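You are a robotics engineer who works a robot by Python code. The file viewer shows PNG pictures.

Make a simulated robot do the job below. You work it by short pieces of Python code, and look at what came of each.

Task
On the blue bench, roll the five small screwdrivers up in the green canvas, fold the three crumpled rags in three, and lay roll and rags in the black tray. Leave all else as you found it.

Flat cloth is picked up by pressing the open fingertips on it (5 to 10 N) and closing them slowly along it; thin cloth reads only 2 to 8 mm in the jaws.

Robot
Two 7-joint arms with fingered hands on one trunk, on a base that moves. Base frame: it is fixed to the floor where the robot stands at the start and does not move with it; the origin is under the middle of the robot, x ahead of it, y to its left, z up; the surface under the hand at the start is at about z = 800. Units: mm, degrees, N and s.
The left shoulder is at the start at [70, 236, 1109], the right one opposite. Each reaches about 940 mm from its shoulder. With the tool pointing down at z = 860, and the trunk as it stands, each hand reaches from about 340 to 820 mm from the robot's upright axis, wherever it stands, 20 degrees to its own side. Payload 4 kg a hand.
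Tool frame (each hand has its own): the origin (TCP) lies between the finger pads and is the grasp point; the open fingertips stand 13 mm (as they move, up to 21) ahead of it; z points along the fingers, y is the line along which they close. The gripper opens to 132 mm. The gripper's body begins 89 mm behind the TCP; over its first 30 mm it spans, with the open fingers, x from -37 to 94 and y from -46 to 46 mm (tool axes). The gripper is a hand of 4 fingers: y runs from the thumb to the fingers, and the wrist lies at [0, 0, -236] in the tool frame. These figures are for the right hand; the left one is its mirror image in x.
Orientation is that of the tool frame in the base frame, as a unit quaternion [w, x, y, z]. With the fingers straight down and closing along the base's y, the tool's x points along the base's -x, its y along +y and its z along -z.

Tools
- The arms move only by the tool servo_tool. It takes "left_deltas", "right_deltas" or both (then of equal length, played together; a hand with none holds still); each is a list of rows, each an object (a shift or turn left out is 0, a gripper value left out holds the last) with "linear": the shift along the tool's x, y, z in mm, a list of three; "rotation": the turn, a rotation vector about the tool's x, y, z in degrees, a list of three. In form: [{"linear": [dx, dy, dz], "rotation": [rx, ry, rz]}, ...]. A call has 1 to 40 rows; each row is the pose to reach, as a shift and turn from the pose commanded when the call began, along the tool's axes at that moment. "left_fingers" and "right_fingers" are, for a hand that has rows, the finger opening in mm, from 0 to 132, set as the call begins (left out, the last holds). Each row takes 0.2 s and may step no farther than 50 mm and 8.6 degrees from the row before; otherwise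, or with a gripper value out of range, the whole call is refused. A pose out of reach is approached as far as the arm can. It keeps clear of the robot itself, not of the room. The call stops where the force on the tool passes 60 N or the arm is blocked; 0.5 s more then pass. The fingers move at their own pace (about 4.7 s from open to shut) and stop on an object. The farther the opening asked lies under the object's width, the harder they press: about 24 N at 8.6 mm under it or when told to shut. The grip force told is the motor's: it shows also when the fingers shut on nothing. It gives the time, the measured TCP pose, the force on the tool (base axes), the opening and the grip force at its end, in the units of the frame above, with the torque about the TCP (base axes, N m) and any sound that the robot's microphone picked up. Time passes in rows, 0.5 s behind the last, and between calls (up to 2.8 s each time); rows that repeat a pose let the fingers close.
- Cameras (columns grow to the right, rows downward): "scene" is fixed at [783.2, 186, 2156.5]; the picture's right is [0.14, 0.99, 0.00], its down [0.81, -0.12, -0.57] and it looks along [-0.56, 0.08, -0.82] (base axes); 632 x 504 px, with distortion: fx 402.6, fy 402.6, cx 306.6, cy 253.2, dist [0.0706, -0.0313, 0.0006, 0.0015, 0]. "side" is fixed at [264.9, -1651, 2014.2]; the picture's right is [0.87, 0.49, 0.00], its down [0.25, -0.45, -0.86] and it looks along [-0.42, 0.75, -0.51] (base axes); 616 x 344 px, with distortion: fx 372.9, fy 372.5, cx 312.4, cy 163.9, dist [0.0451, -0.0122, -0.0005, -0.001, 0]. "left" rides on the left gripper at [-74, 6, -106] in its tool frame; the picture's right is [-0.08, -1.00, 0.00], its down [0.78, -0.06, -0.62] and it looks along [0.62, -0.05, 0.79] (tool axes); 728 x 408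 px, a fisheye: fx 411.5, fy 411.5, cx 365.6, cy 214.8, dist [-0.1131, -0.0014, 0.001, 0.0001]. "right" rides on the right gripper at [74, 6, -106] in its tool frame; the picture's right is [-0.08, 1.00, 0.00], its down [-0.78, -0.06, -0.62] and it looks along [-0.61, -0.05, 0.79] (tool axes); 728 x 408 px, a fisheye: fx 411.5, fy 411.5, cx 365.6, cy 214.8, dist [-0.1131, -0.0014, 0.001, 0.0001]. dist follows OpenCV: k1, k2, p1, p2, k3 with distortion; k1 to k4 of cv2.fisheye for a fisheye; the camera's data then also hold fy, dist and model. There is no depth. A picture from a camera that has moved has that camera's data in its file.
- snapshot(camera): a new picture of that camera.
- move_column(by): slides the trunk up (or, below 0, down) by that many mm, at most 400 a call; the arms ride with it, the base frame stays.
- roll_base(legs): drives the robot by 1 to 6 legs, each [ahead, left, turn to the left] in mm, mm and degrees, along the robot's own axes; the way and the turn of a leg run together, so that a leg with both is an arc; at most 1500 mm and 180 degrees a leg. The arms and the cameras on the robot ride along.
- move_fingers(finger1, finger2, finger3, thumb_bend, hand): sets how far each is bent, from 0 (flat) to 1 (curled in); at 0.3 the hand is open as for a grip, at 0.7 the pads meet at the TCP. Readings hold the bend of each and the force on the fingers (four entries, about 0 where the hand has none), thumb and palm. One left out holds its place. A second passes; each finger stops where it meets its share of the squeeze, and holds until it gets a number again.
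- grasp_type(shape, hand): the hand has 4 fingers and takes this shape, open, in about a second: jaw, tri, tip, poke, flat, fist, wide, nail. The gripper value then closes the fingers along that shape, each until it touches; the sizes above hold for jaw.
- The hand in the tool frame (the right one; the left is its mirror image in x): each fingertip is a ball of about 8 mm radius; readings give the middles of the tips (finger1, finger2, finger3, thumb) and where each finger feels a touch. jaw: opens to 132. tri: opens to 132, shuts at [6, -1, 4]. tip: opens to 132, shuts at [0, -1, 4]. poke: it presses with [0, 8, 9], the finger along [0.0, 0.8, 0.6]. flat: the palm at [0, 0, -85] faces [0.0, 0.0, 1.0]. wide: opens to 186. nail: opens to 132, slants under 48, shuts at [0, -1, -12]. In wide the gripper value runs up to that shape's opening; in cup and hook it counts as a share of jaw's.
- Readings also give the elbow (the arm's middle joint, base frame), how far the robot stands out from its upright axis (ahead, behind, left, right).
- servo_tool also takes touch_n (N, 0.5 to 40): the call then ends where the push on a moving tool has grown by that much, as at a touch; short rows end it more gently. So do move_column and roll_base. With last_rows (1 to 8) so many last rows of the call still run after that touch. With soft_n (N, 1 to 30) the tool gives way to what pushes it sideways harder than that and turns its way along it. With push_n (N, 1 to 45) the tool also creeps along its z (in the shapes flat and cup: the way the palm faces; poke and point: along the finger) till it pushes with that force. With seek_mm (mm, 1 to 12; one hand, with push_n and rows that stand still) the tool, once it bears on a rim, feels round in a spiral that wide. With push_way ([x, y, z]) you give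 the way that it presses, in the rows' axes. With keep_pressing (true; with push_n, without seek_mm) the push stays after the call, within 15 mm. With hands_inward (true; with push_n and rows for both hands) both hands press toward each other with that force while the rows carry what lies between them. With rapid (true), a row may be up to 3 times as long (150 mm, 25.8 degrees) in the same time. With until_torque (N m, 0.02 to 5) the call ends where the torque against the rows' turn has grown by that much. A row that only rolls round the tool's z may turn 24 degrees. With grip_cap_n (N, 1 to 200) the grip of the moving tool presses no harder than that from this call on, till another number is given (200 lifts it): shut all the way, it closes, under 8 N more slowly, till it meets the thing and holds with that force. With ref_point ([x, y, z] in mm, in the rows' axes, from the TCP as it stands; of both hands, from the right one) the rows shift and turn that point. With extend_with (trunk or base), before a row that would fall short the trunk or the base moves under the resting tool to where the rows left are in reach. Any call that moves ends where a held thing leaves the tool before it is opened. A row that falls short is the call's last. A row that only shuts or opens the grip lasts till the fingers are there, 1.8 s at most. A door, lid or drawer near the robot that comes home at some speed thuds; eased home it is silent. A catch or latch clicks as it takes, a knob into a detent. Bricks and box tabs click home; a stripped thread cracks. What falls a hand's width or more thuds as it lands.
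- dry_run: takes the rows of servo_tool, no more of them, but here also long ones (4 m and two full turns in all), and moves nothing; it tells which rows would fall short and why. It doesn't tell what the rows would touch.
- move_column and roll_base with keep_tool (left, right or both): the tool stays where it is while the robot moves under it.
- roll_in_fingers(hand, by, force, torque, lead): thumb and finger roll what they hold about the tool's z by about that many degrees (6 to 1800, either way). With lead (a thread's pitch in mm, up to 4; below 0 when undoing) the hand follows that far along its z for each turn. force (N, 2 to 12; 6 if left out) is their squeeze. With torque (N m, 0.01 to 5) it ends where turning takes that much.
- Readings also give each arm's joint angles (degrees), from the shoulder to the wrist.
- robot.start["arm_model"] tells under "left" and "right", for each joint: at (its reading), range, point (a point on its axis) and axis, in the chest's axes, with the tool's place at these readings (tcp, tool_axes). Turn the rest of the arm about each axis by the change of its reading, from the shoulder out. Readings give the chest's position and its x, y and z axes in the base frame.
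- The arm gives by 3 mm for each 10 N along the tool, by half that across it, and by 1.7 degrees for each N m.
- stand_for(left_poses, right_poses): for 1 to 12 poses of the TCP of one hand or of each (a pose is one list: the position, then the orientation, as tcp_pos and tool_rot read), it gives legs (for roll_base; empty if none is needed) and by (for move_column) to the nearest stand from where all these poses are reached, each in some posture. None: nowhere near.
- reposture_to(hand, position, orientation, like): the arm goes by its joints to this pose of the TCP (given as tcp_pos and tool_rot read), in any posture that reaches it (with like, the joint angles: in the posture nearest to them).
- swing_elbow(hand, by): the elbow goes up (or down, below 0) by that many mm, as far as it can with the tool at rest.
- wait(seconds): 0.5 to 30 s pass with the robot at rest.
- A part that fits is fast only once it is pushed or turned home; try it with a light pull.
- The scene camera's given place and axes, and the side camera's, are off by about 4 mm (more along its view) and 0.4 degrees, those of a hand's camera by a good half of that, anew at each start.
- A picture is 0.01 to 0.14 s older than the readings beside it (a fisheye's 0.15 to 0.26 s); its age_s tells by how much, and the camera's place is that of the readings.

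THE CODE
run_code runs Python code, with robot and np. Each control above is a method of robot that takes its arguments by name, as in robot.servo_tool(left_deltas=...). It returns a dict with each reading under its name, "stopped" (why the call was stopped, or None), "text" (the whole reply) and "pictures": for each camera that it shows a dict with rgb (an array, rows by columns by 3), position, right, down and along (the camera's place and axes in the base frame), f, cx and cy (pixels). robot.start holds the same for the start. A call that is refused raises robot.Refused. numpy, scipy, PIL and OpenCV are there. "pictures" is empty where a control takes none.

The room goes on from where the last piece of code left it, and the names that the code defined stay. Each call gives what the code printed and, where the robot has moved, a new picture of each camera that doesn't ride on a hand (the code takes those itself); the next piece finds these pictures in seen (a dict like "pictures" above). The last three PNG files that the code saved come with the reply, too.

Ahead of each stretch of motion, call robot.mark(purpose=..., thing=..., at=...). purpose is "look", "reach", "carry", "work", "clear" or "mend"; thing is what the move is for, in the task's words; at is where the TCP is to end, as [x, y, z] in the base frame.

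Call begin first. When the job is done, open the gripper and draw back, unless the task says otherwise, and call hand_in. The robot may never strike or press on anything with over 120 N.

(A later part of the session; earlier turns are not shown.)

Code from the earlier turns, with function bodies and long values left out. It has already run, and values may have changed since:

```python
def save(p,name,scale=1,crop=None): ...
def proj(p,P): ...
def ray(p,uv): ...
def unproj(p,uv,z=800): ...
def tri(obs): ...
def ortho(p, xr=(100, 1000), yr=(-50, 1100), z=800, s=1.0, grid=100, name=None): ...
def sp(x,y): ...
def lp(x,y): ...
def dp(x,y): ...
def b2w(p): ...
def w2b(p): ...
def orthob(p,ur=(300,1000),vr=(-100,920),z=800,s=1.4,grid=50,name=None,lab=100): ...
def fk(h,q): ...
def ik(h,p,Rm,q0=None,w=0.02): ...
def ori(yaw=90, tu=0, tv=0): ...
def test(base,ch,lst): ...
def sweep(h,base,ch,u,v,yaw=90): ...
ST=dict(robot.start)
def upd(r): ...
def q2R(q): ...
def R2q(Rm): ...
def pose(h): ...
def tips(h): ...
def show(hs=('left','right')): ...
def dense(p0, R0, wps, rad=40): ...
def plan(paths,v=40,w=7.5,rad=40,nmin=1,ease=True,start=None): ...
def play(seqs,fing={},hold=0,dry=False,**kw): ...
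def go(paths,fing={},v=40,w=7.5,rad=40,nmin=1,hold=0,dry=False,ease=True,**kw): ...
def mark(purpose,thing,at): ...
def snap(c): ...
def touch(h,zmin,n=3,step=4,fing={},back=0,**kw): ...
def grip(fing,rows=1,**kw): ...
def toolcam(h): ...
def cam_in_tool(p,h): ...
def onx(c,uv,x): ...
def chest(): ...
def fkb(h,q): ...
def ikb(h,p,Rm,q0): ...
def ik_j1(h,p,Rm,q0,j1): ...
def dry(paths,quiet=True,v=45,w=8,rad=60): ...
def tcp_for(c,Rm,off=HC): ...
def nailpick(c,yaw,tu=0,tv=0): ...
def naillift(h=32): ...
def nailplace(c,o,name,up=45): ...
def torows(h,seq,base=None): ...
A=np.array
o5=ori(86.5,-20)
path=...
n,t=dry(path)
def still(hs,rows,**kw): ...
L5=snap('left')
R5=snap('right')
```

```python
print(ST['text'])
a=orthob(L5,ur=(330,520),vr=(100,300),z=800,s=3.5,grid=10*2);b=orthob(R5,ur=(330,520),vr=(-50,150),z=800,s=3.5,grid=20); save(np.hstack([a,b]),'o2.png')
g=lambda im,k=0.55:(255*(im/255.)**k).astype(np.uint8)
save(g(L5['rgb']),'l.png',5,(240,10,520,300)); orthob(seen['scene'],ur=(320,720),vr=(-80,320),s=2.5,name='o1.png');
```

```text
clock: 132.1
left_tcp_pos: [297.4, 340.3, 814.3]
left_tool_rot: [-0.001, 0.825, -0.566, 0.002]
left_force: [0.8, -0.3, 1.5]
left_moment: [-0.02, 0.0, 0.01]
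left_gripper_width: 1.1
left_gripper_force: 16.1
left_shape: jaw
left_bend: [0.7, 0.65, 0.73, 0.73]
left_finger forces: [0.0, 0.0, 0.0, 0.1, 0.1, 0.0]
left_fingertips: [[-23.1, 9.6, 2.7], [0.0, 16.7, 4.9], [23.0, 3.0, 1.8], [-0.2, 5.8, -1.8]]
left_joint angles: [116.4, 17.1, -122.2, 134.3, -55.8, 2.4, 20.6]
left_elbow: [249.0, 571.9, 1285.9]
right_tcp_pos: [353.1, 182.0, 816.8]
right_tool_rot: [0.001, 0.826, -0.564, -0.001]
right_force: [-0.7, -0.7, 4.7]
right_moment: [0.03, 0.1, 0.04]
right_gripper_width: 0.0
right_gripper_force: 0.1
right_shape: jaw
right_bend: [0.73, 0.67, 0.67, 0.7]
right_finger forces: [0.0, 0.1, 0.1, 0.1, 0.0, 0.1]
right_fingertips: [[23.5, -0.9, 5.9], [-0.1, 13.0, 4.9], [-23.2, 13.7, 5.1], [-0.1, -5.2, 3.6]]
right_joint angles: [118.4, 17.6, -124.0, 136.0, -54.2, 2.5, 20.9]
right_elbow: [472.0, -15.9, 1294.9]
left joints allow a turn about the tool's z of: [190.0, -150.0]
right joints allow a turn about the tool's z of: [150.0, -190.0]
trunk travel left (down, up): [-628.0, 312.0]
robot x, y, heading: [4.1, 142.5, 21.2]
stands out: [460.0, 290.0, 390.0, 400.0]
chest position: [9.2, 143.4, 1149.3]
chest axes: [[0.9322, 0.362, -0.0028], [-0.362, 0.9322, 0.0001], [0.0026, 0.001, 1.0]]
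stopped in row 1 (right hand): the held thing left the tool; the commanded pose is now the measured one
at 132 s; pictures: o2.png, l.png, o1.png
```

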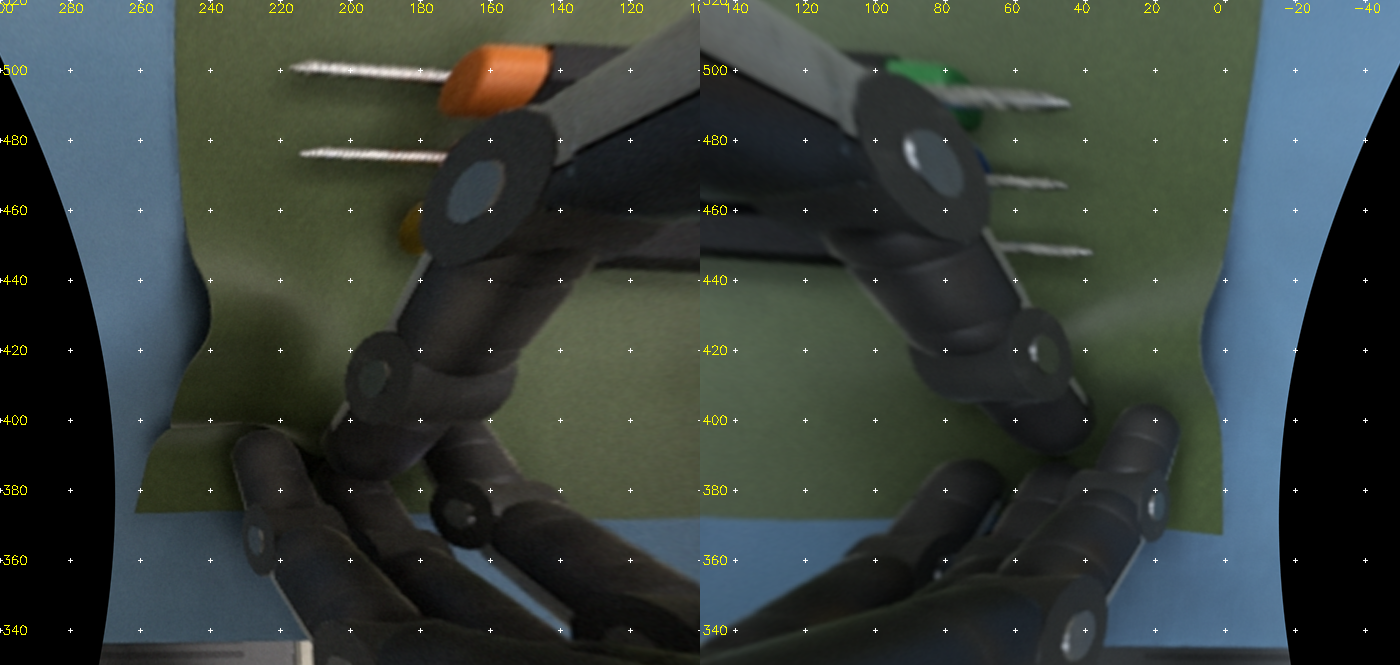

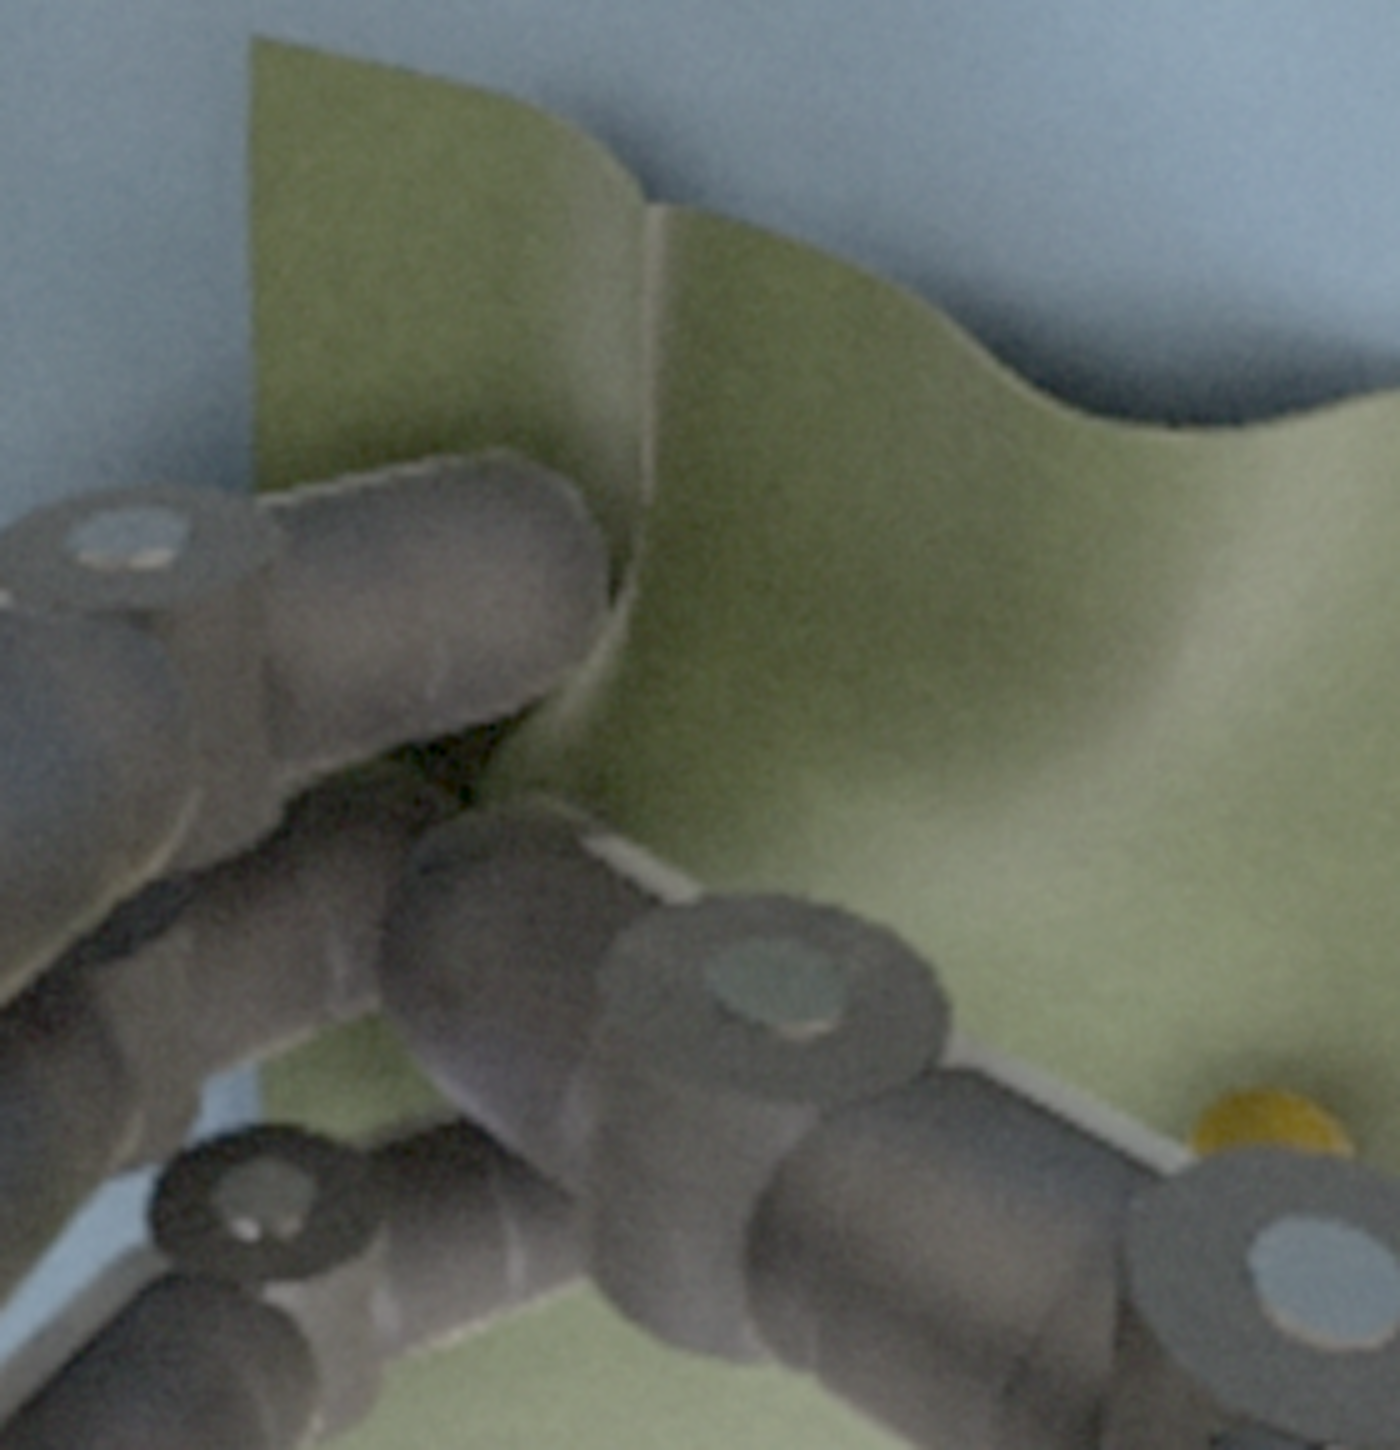

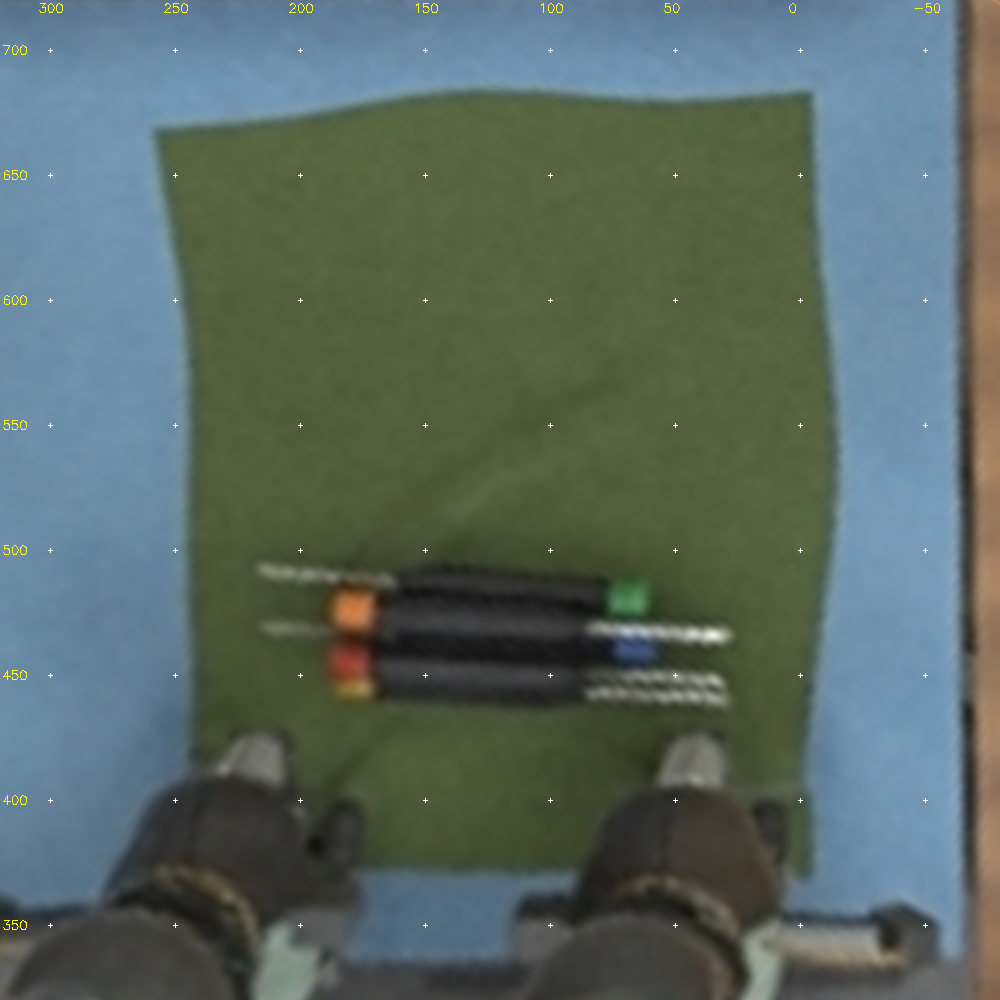

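```python
def upd(r):
    for k in ('left_touch','right_touch'): ST.pop(k,None)
    for k,v in r.items():
        if k!='pictures': ST[k]=v
    return r
def cop(h):
    F=w2b(ST[h+'_force']);M=w2b(ST[h+'_moment']); return F.round(1),M.round(3),np.round([-1000*M[1]/max(F[2],.1),1000*M[0]/max(F[2],.1)])
mark('mend','green canvas',(401,32,815))
o=ori(90,-1.5)
p,Rm=pose('right')
play({'right':[(p+[0,0,7],Rm),(p+[1,-3,12],o)]+[(A([401,32,828.]),o)]*4+[(A([401,32,822.]),o),(A([401,32,819.]),o)]},fing={'right':40}); show('right'); print(cop('right'))
still(('right',),5,push_n=9); show(); print(cop('right'),ST['right_fingertips'])
R5=snap('right'); save(R5,'r.png',2)
```

```text
t 134.4 stopped: None
right [400.7  31.8 818. ] z [-0.02  0.   -1.  ] y [-1.    0.    0.02] F [ 0.   0.  -0.4] w 39.9 gf 0.0 ff [0.0, 0.0, 0.0, 0.0, 0.1, 0.0] q [118, 20, -125, 135, -54, 4, 18]
(array([ 0. ,  0. , -0.4]), array([ 0.009, -0.004,  0.02 ]), array([36., 93.]))
t 135.6 stopped: None
left [400.5 209.6 815.4] z [ 0. -0. -1.] y [-1.  0. -0.] F [1.3 0.9 5.7] w 0.0 gf 16.4 ff [0.0, 0.1, 0.0, 0.0, 0.0, 0.0] q [116, 17, -122, 134, -56, 3, 21]
right [401.5  32.  817. ] z [-0.01 -0.   -1.  ] y [-1.    0.    0.01] F [ 0.1 -1.5  9.8] w 40.3 gf 0.1 ff [0.0, 0.0, 0.0, 0.0, 0.0, 0.0] q [118, 20, -125, 135, -55, 3, 18]
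(array([ 0.1, -1.5,  9.8]), array([ 0.009, -0.336, -0.02 ]), array([34.,  1.])) [[22.3, 27.4, 5.4], [0.1, 28.3, 5.4], [-22.9, 28.0, 5.1], [-0.3, -28.8, 2.8]]
at 136 s; pictures: scene, side, r.png
```

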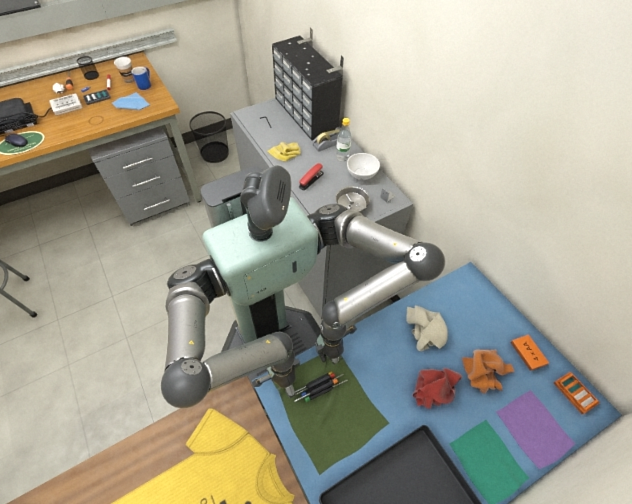

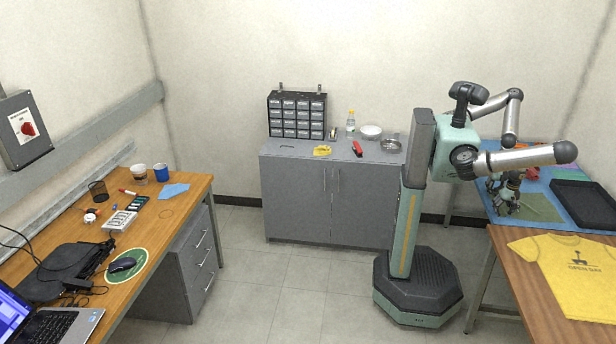

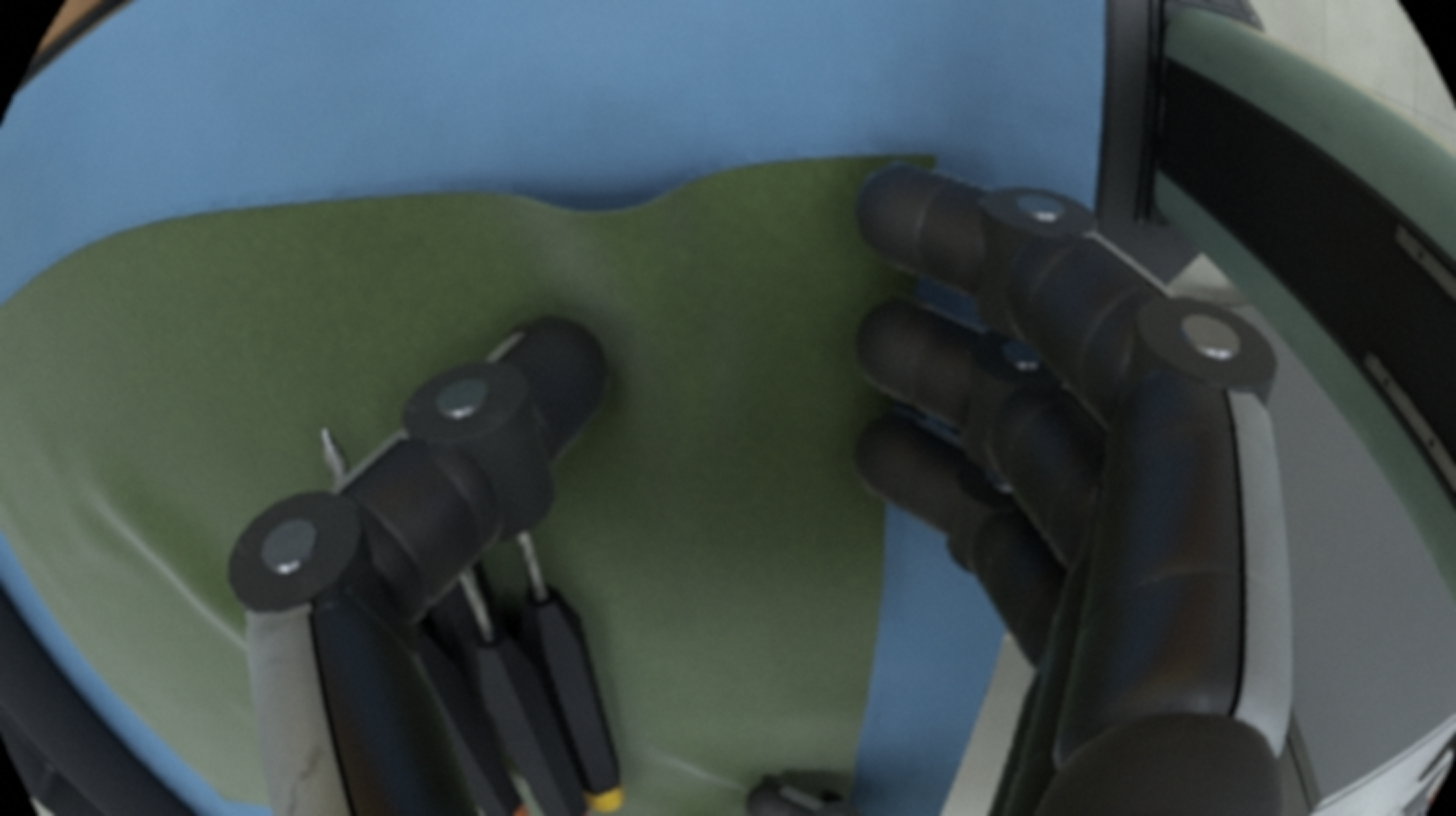

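```python
def tiltrow(h,deg):
    # turn about bench v; deg>0: fingers lean toward +u (near side goes down)
    p,Rm=pose(h); return [float(x) for x in Rm.T@np.array([0,-deg,0.])]
mark('reach','green canvas',(401,32,816))
r=upd(robot.servo_tool(right_deltas=[{'linear':[0,0,0],'rotation':tiltrow('right',1.8)}]*4,push_n=9)); show('right'); print(cop('right'),ST['right_fingertips'])
```

```text
t 136.6 stopped: None
right [400.5  32.1 816.9] z [ 0.01 -0.   -1.  ] y [-1.    0.   -0.01] F [-0.5 -1.6 10.6] w 39.5 gf 0.1 ff [0.0, 0.0, 0.0, 0.1, 0.0, 0.0] q [118, 20, -125, 136, -55, 2, 19]
(array([-0.5, -1.6, 10.6]), array([0.066, 0.114, 0.01 ]), array([-11.,   6.])) [[22.7, 26.8, 5.1], [-0.6, 27.3, 5.1], [-23.3, 27.0, 4.8], [-0.3, -28.8, 4.6]]
at 137 s; pictures: scene, side
```

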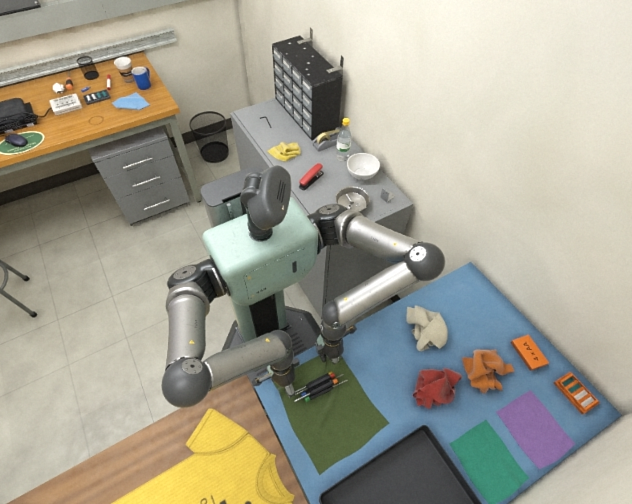

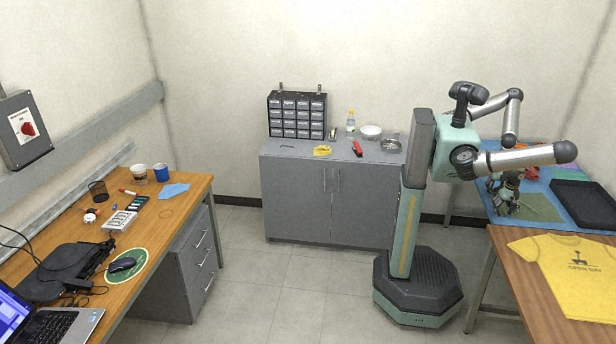

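```python
grip({'right':18},rows=5,push_n=9,grip_cap_n=6); show('right'); print(cop('right'),ST['right_fingertips'])
R5=snap('right'); save(g(R5['rgb'],0.7),'r.png',2)
```

```text
t 138.5 stopped: None
right [397.9  32.2 816.4] z [-0.  0. -1.] y [-1. -0.  0.] F [-4.9 -0.8 10. ] w 25.5 gf 5.9 ff [0.0, 0.0, 0.0, 0.0, 0.0, 0.0] q [118, 20, -125, 136, -54, 2, 19]
(array([-4.9, -0.8, 10. ]), array([0.195, 0.364, 0.09 ]), array([-36.,  19.])) [[22.9, 19.4, 4.2], [-0.5, 19.2, 3.9], [-22.8, 24.3, 4.6], [-0.4, -16.1, 2.0]]
at 139 s; pictures: scene, side, r.png
```

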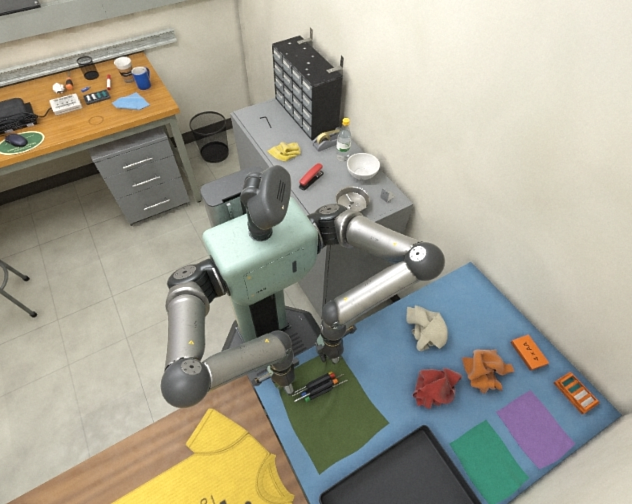

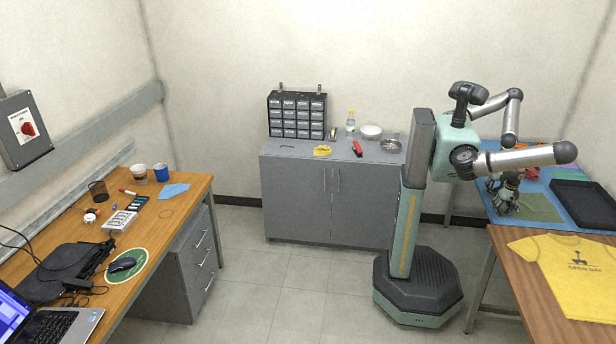

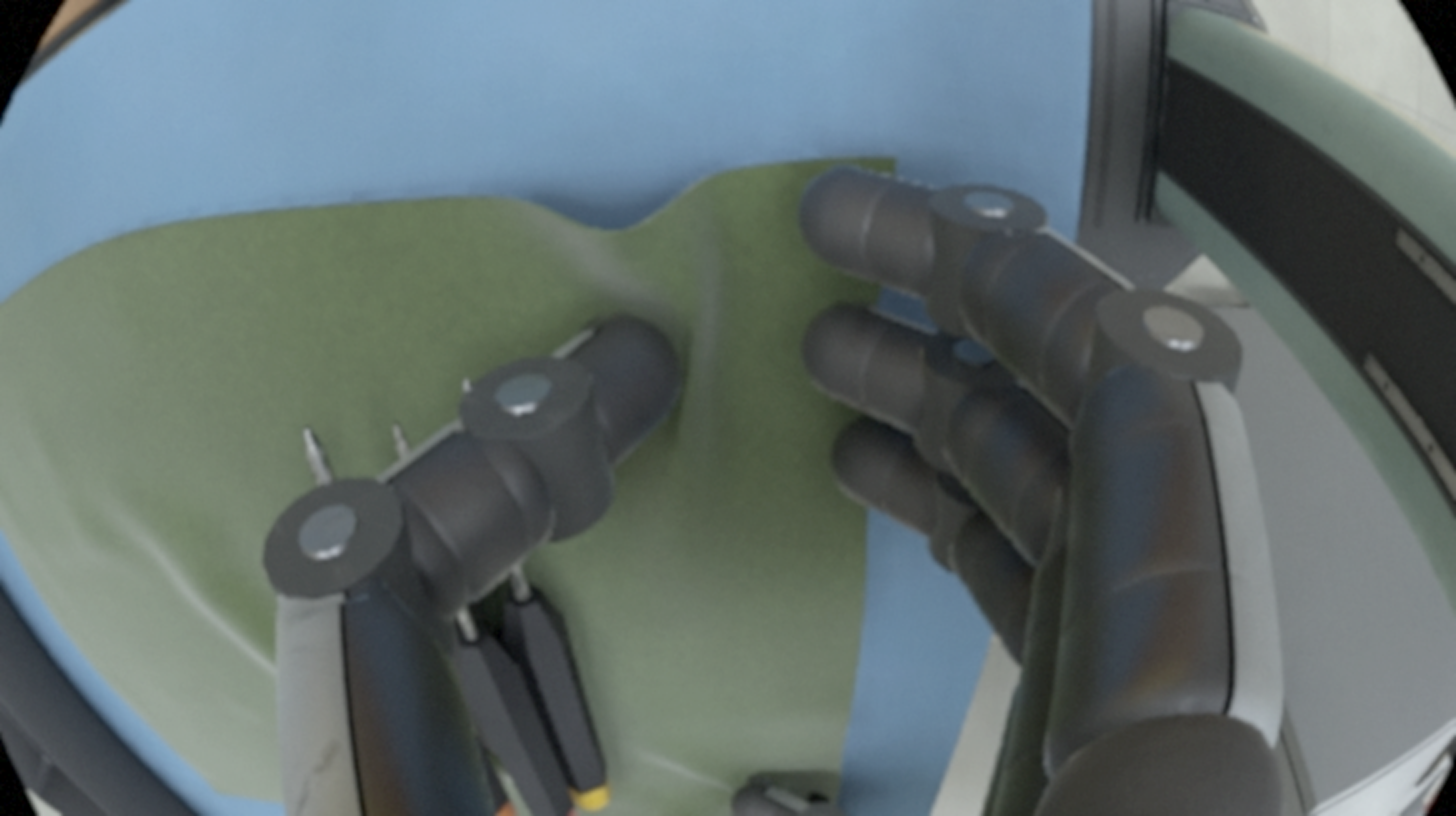

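```python
row={'linear':[0,0,0],'rotation':tiltrow('right',-3)}
r=upd(robot.servo_tool(right_deltas=[row]*3,push_n=9)); show('right'); print(cop('right'),ST['right_fingertips'])
grip({'right':0},rows=6,push_n=9,grip_cap_n=20); show(); print(cop('right'),ST['right_fingertips'],ST['left_fingertips'])
R5=snap('right'); save(g(R5['rgb'],0.7),'r.png',2)
```

```text
t 139.5 stopped: None
right [399.4  32.7 816.1] z [-0.05  0.   -1.  ] y [-1.   -0.    0.05] F [-2.3 -1.   9.3] w 21.7 gf 6.0 ff [0.0, 0.1, 0.1, 0.0, 0.0, 0.0] q [118, 20, -125, 134, -54, 6, 17]
(array([-2.3, -1. ,  9.3]), array([0.135, 0.183, 0.07 ]), array([-20.,  15.])) [[22.8, 16.6, 5.4], [-0.2, 16.0, 3.2], [-22.8, 22.5, 5.3], [0.4, -14.8, 1.4]]
t 141.2 stopped: None
left [400.5 209.6 815.4] z [ 0. -0. -1.] y [-1.  0. -0.] F [1.2 0.2 5.6] w 0.0 gf 15.9 ff [0.1, 0.0, 0.0, 0.0, 0.0, 0.0] q [116, 17, -122, 134, -56, 3, 21]
right [400.9  32.5 814.5] z [-0.05 -0.   -1.  ] y [-1.    0.    0.05] F [-0.7 -0.1 12.3] w 3.0 gf 20.2 ff [0.0, 0.1, 0.0, 0.1, 0.1, 0.0] q [118, 20, -125, 134, -54, 6, 16]
(array([-0.7, -0.1, 12.3]), array([0.071, 0.155, 0.   ]), array([-13.,   6.])) [[22.5, 0.9, 0.6], [0.0, 11.1, 3.8], [-22.7, 0.8, 2.0], [0.1, 0.1, -2.2]] [[-23.0, 6.0, 3.3], [-0.5, 17.0, 5.3], [23.6, -0.8, 2.0], [0.5, 7.1, -1.6]]
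at 141 s; pictures: scene, side, r.png
```

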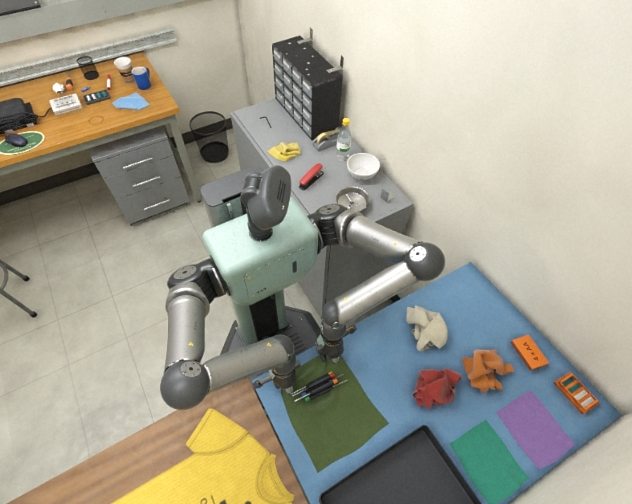

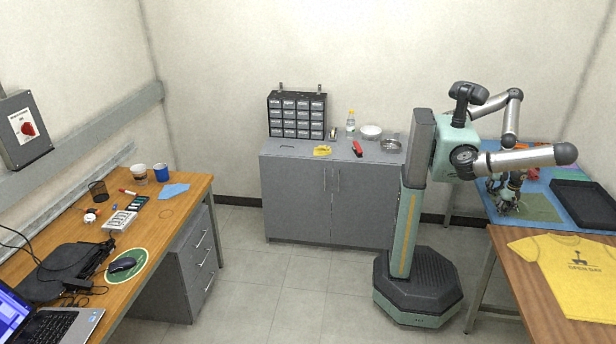

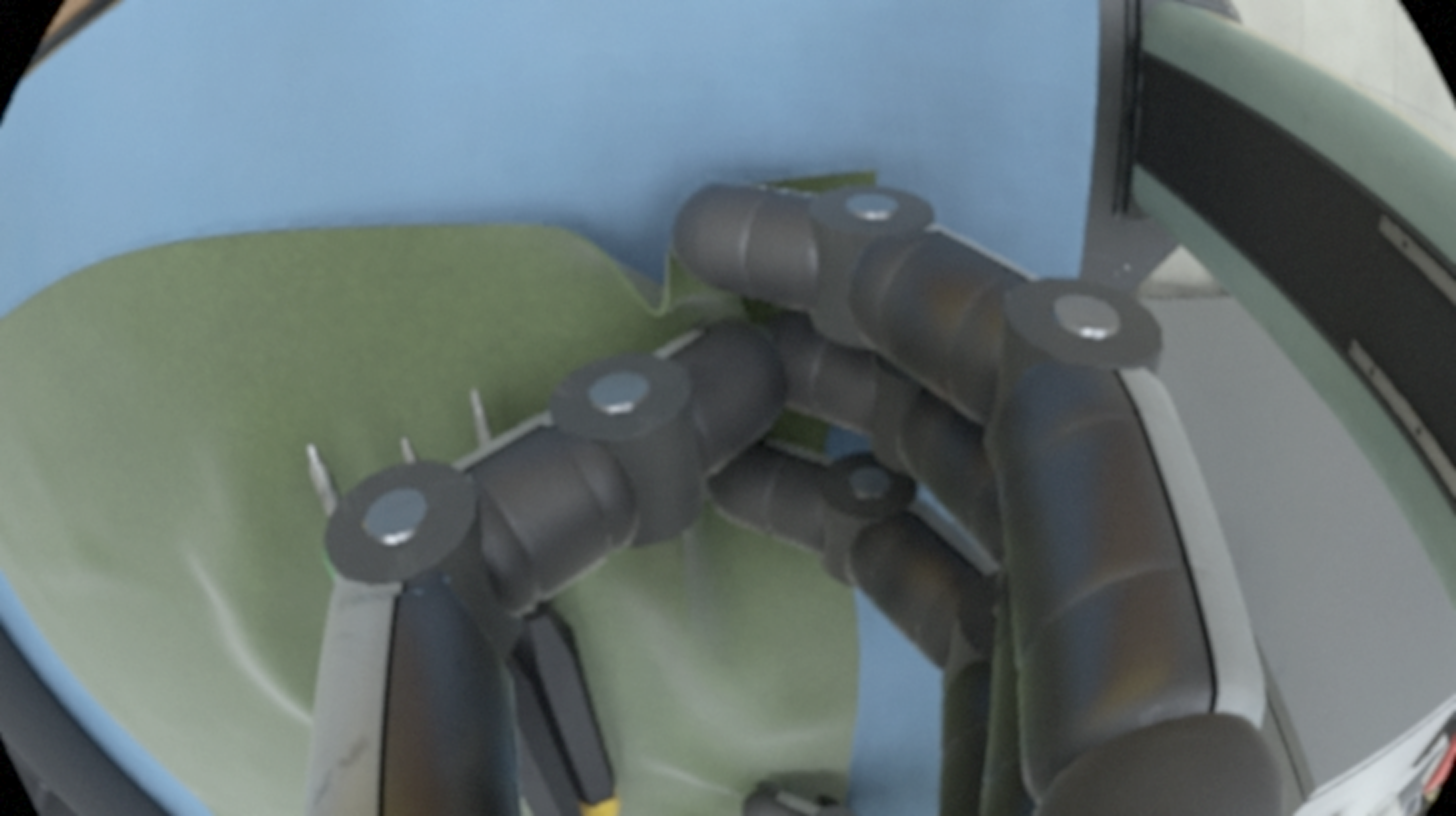

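```python
mark('work','green canvas',(500,210,835))
pl,Rl=pose('left');pr,Rr=pose('right')
go({'left':[(pl+[6,0,22],ori(90,-6))],'right':[(pr+[6,0,24],ori(90,-6))]},v=8); show()
L5=snap('left'); R5=snap('right'); save(g(L5['rgb'],0.7),'l.png',2); save(g(R5['rgb'],0.7),'r.png',2)
```

```text
t 142.9 stopped: None
left [406.5 209.4 835.4] z [-0.11 -0.   -0.99] y [-0.99  0.    0.11] F [ 0.4 -0.5 -0.5] w 0.0 gf 16.3 ff [0.1, 0.0, 0.0, 0.1, 0.1, 0.0] q [118, 20, -121, 130, -56, 13, 16]
right [406.6  32.1 834.7] z [-0.11  0.   -0.99] y [-0.99 -0.    0.11] F [ 0.1 -0.3 -0.7] w 0.0 gf 20.6 ff [0.0, 0.0, 0.1, 0.0, 0.0, 0.1] q [120, 22, -123, 132, -55, 13, 14]
at 143 s; pictures: scene, side, l.png, r.png
```

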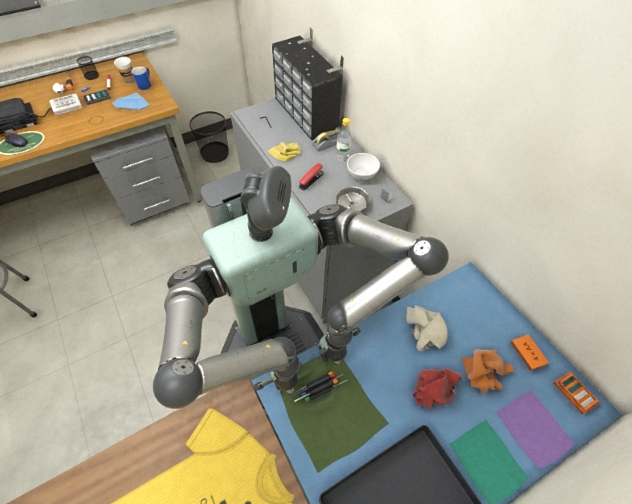

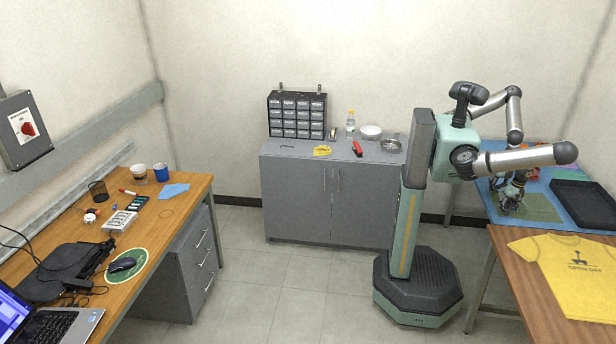

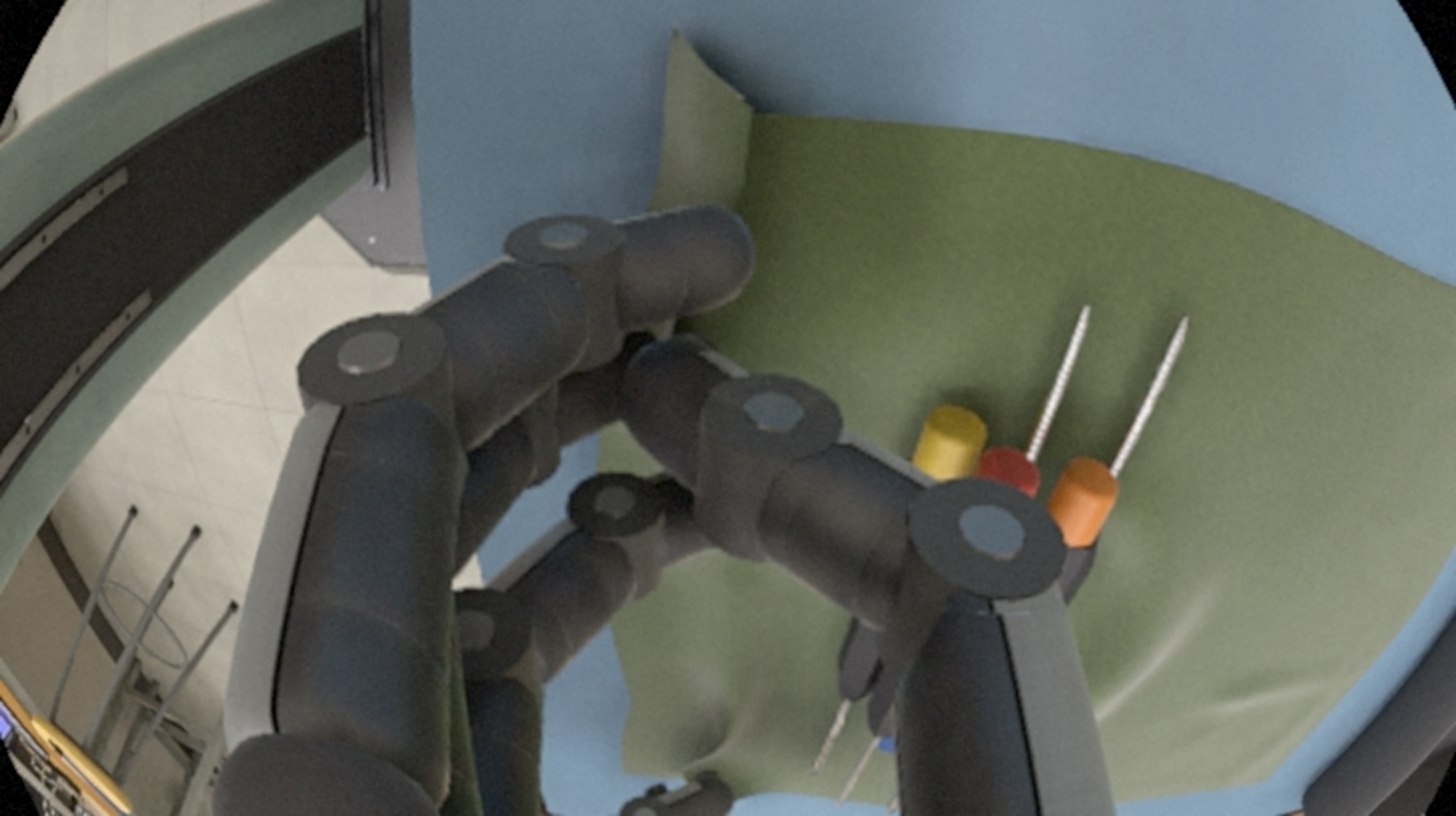

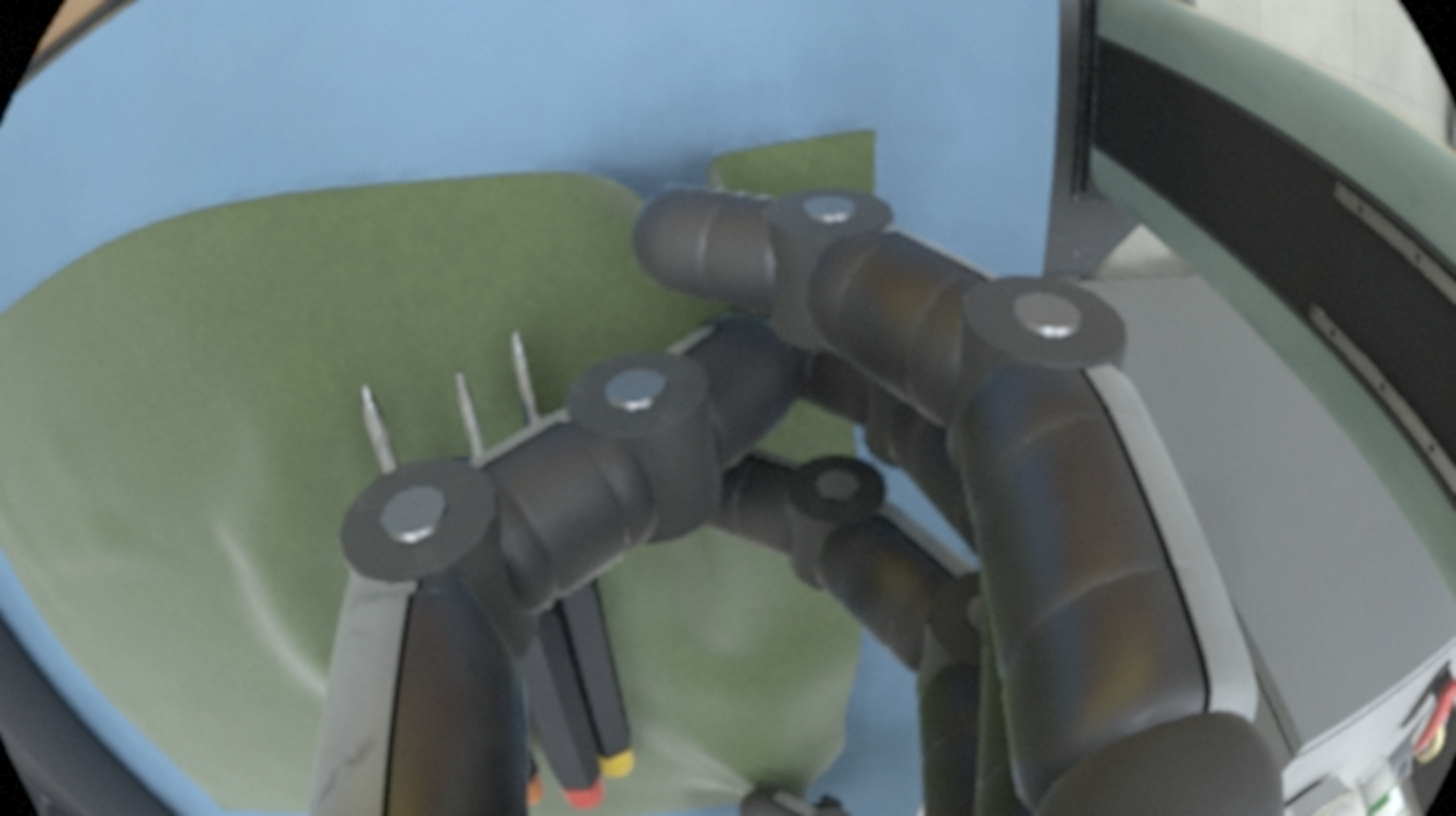

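```python
mark('mend','green canvas',(405,20,815))
go({'right':[((405,22,836),ori(90,-3))]},fing={'right':46},nmin=7); show()
R5=snap('right'); save(g(R5['rgb'],0.7),'r.png',2)
b=orthob(R5,ur=(330,520),vr=(-50,150),z=802,s=5,grid=10); save(g(b,0.7),'o2.png')
```

```text
t 144.6 stopped: None
left [406.4 209.5 835.1] z [-0.11 -0.   -0.99] y [-0.99  0.    0.11] F [ 0.3 -0.9 -0.6] w 0.0 gf 16.0 ff [0.1, 0.0, 0.1, 0.1, 0.0, 0.1] q [118, 20, -121, 130, -56, 13, 16]
right [404.6  22.1 836.4] z [-0.05 -0.   -1.  ] y [-1.    0.    0.05] F [-0.2 -0.5 -1.1] w 45.6 gf 0.1 ff [0.2, 0.0, 0.0, 0.0, 0.0, 0.0] q [121, 23, -124, 135, -56, 9, 15]
at 145 s; pictures: scene, side, r.png, o2.png
```

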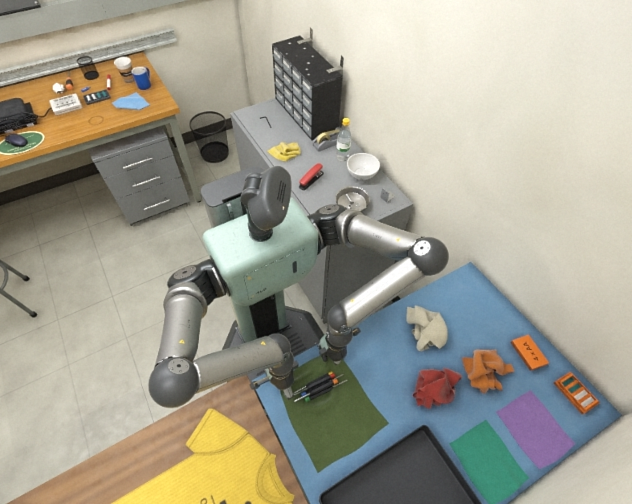

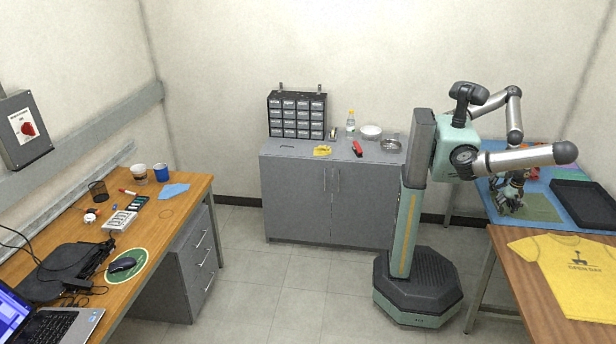

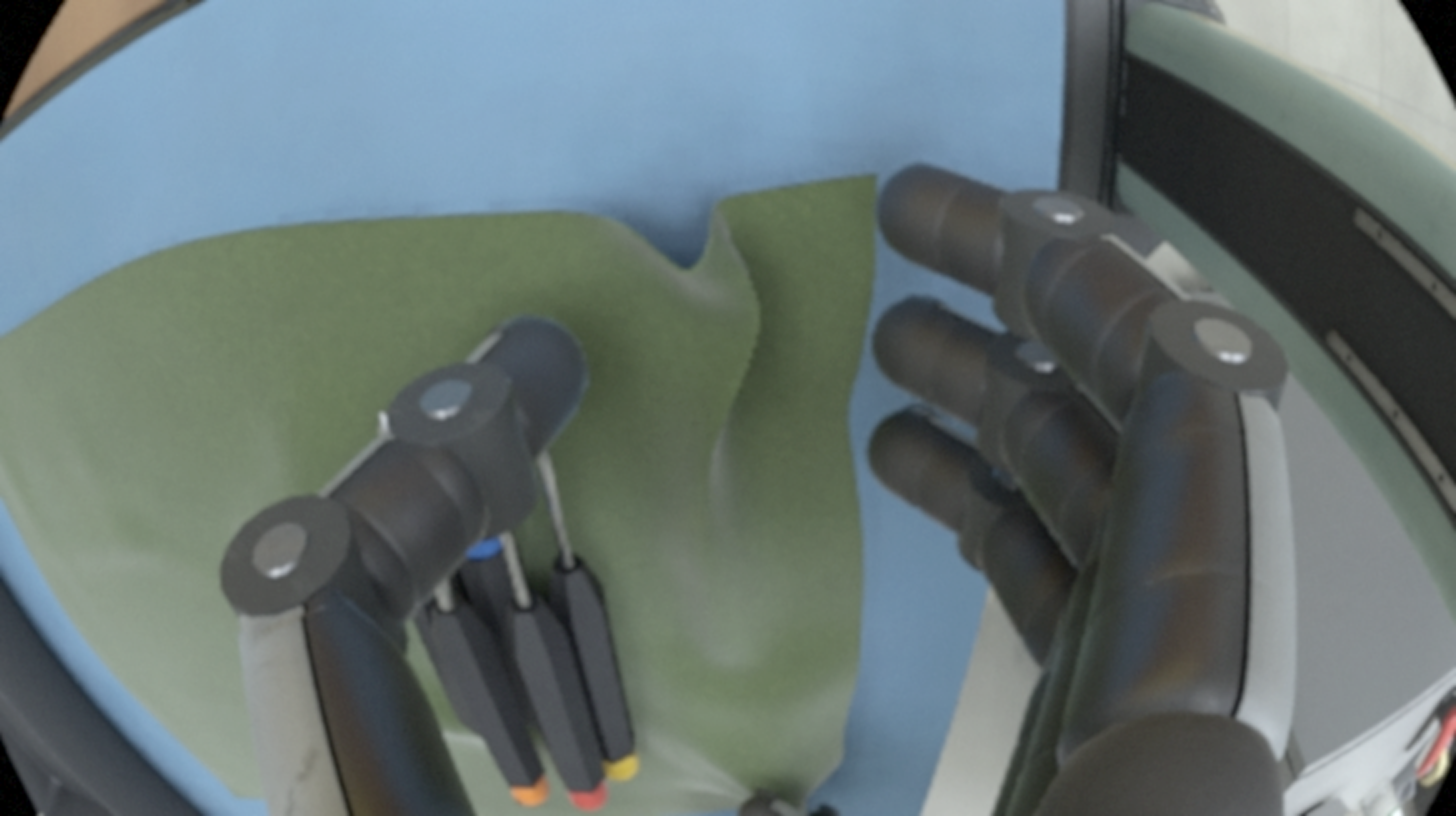

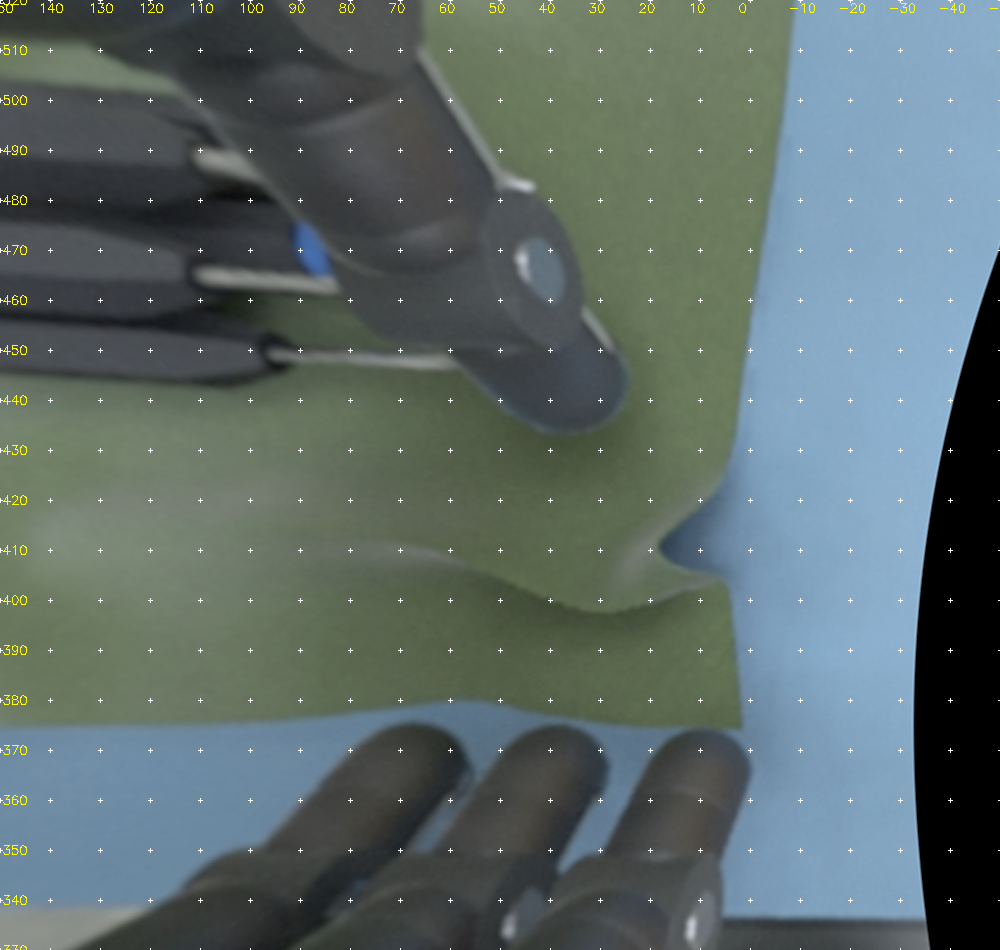

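```python
o=ori(90,-2)
go({'right':[((408,21,818),o)]},fing={'right':42},v=12)
still(('right',),4,push_n=9); show('right'); print(cop('right'),ST['right_fingertips'])
grip({'right':0},rows=3,push_n=9,grip_cap_n=18); show(); print(cop('right'),ST['right_fingertips'])
R5=snap('right'); save(g(R5['rgb'],0.7),'r.png',2)
```

```text
t 146.7 stopped: None
right [408.8  21.1 817.1] z [-0.02 -0.   -1.  ] y [-1.    0.    0.02] F [0.2 0.2 9. ] w 42.9 gf 0.1 ff [0.0, 0.0, 0.1, 0.1, 0.1, 0.1] q [118, 22, -125, 134, -56, 4, 15]
(array([0.2, 0.2, 9. ]), array([ 0.012, -0.273,  0.02 ]), array([30.,  1.])) [[24.0, 29.1, 4.9], [0.0, 29.3, 4.7], [-23.0, 29.4, 5.7], [-0.5, -30.0, 3.4]]
t 149.6 stopped: None
left [406.3 209.2 835.4] z [-0.11 -0.   -0.99] y [-0.99  0.    0.11] F [ 0.2 -0.2 -0.5] w 0.0 gf 15.7 ff [0.1, 0.0, 0.0, 0.0, 0.1, 0.0] q [118, 20, -121, 130, -56, 13, 16]
right [409.1  20.5 815.1] z [-0.03 -0.   -1.  ] y [-1.    0.    0.03] F [ 2.6 -2.1  7.1] w 7.2 gf 18.8 ff [0.0, 0.1, 0.0, 0.0, 0.0, 0.0] q [118, 22, -125, 134, -56, 4, 15]
(array([ 2.6, -2.1,  7.1]), array([ 0.044, -0.081, -0.01 ]), array([11.,  6.])) [[22.7, -9.2, 1.0], [0.2, -1.9, 3.0], [-23.3, -6.1, 0.9], [0.6, -18.3, 1.0]]
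at 150 s; pictures: scene, side, r.png
```

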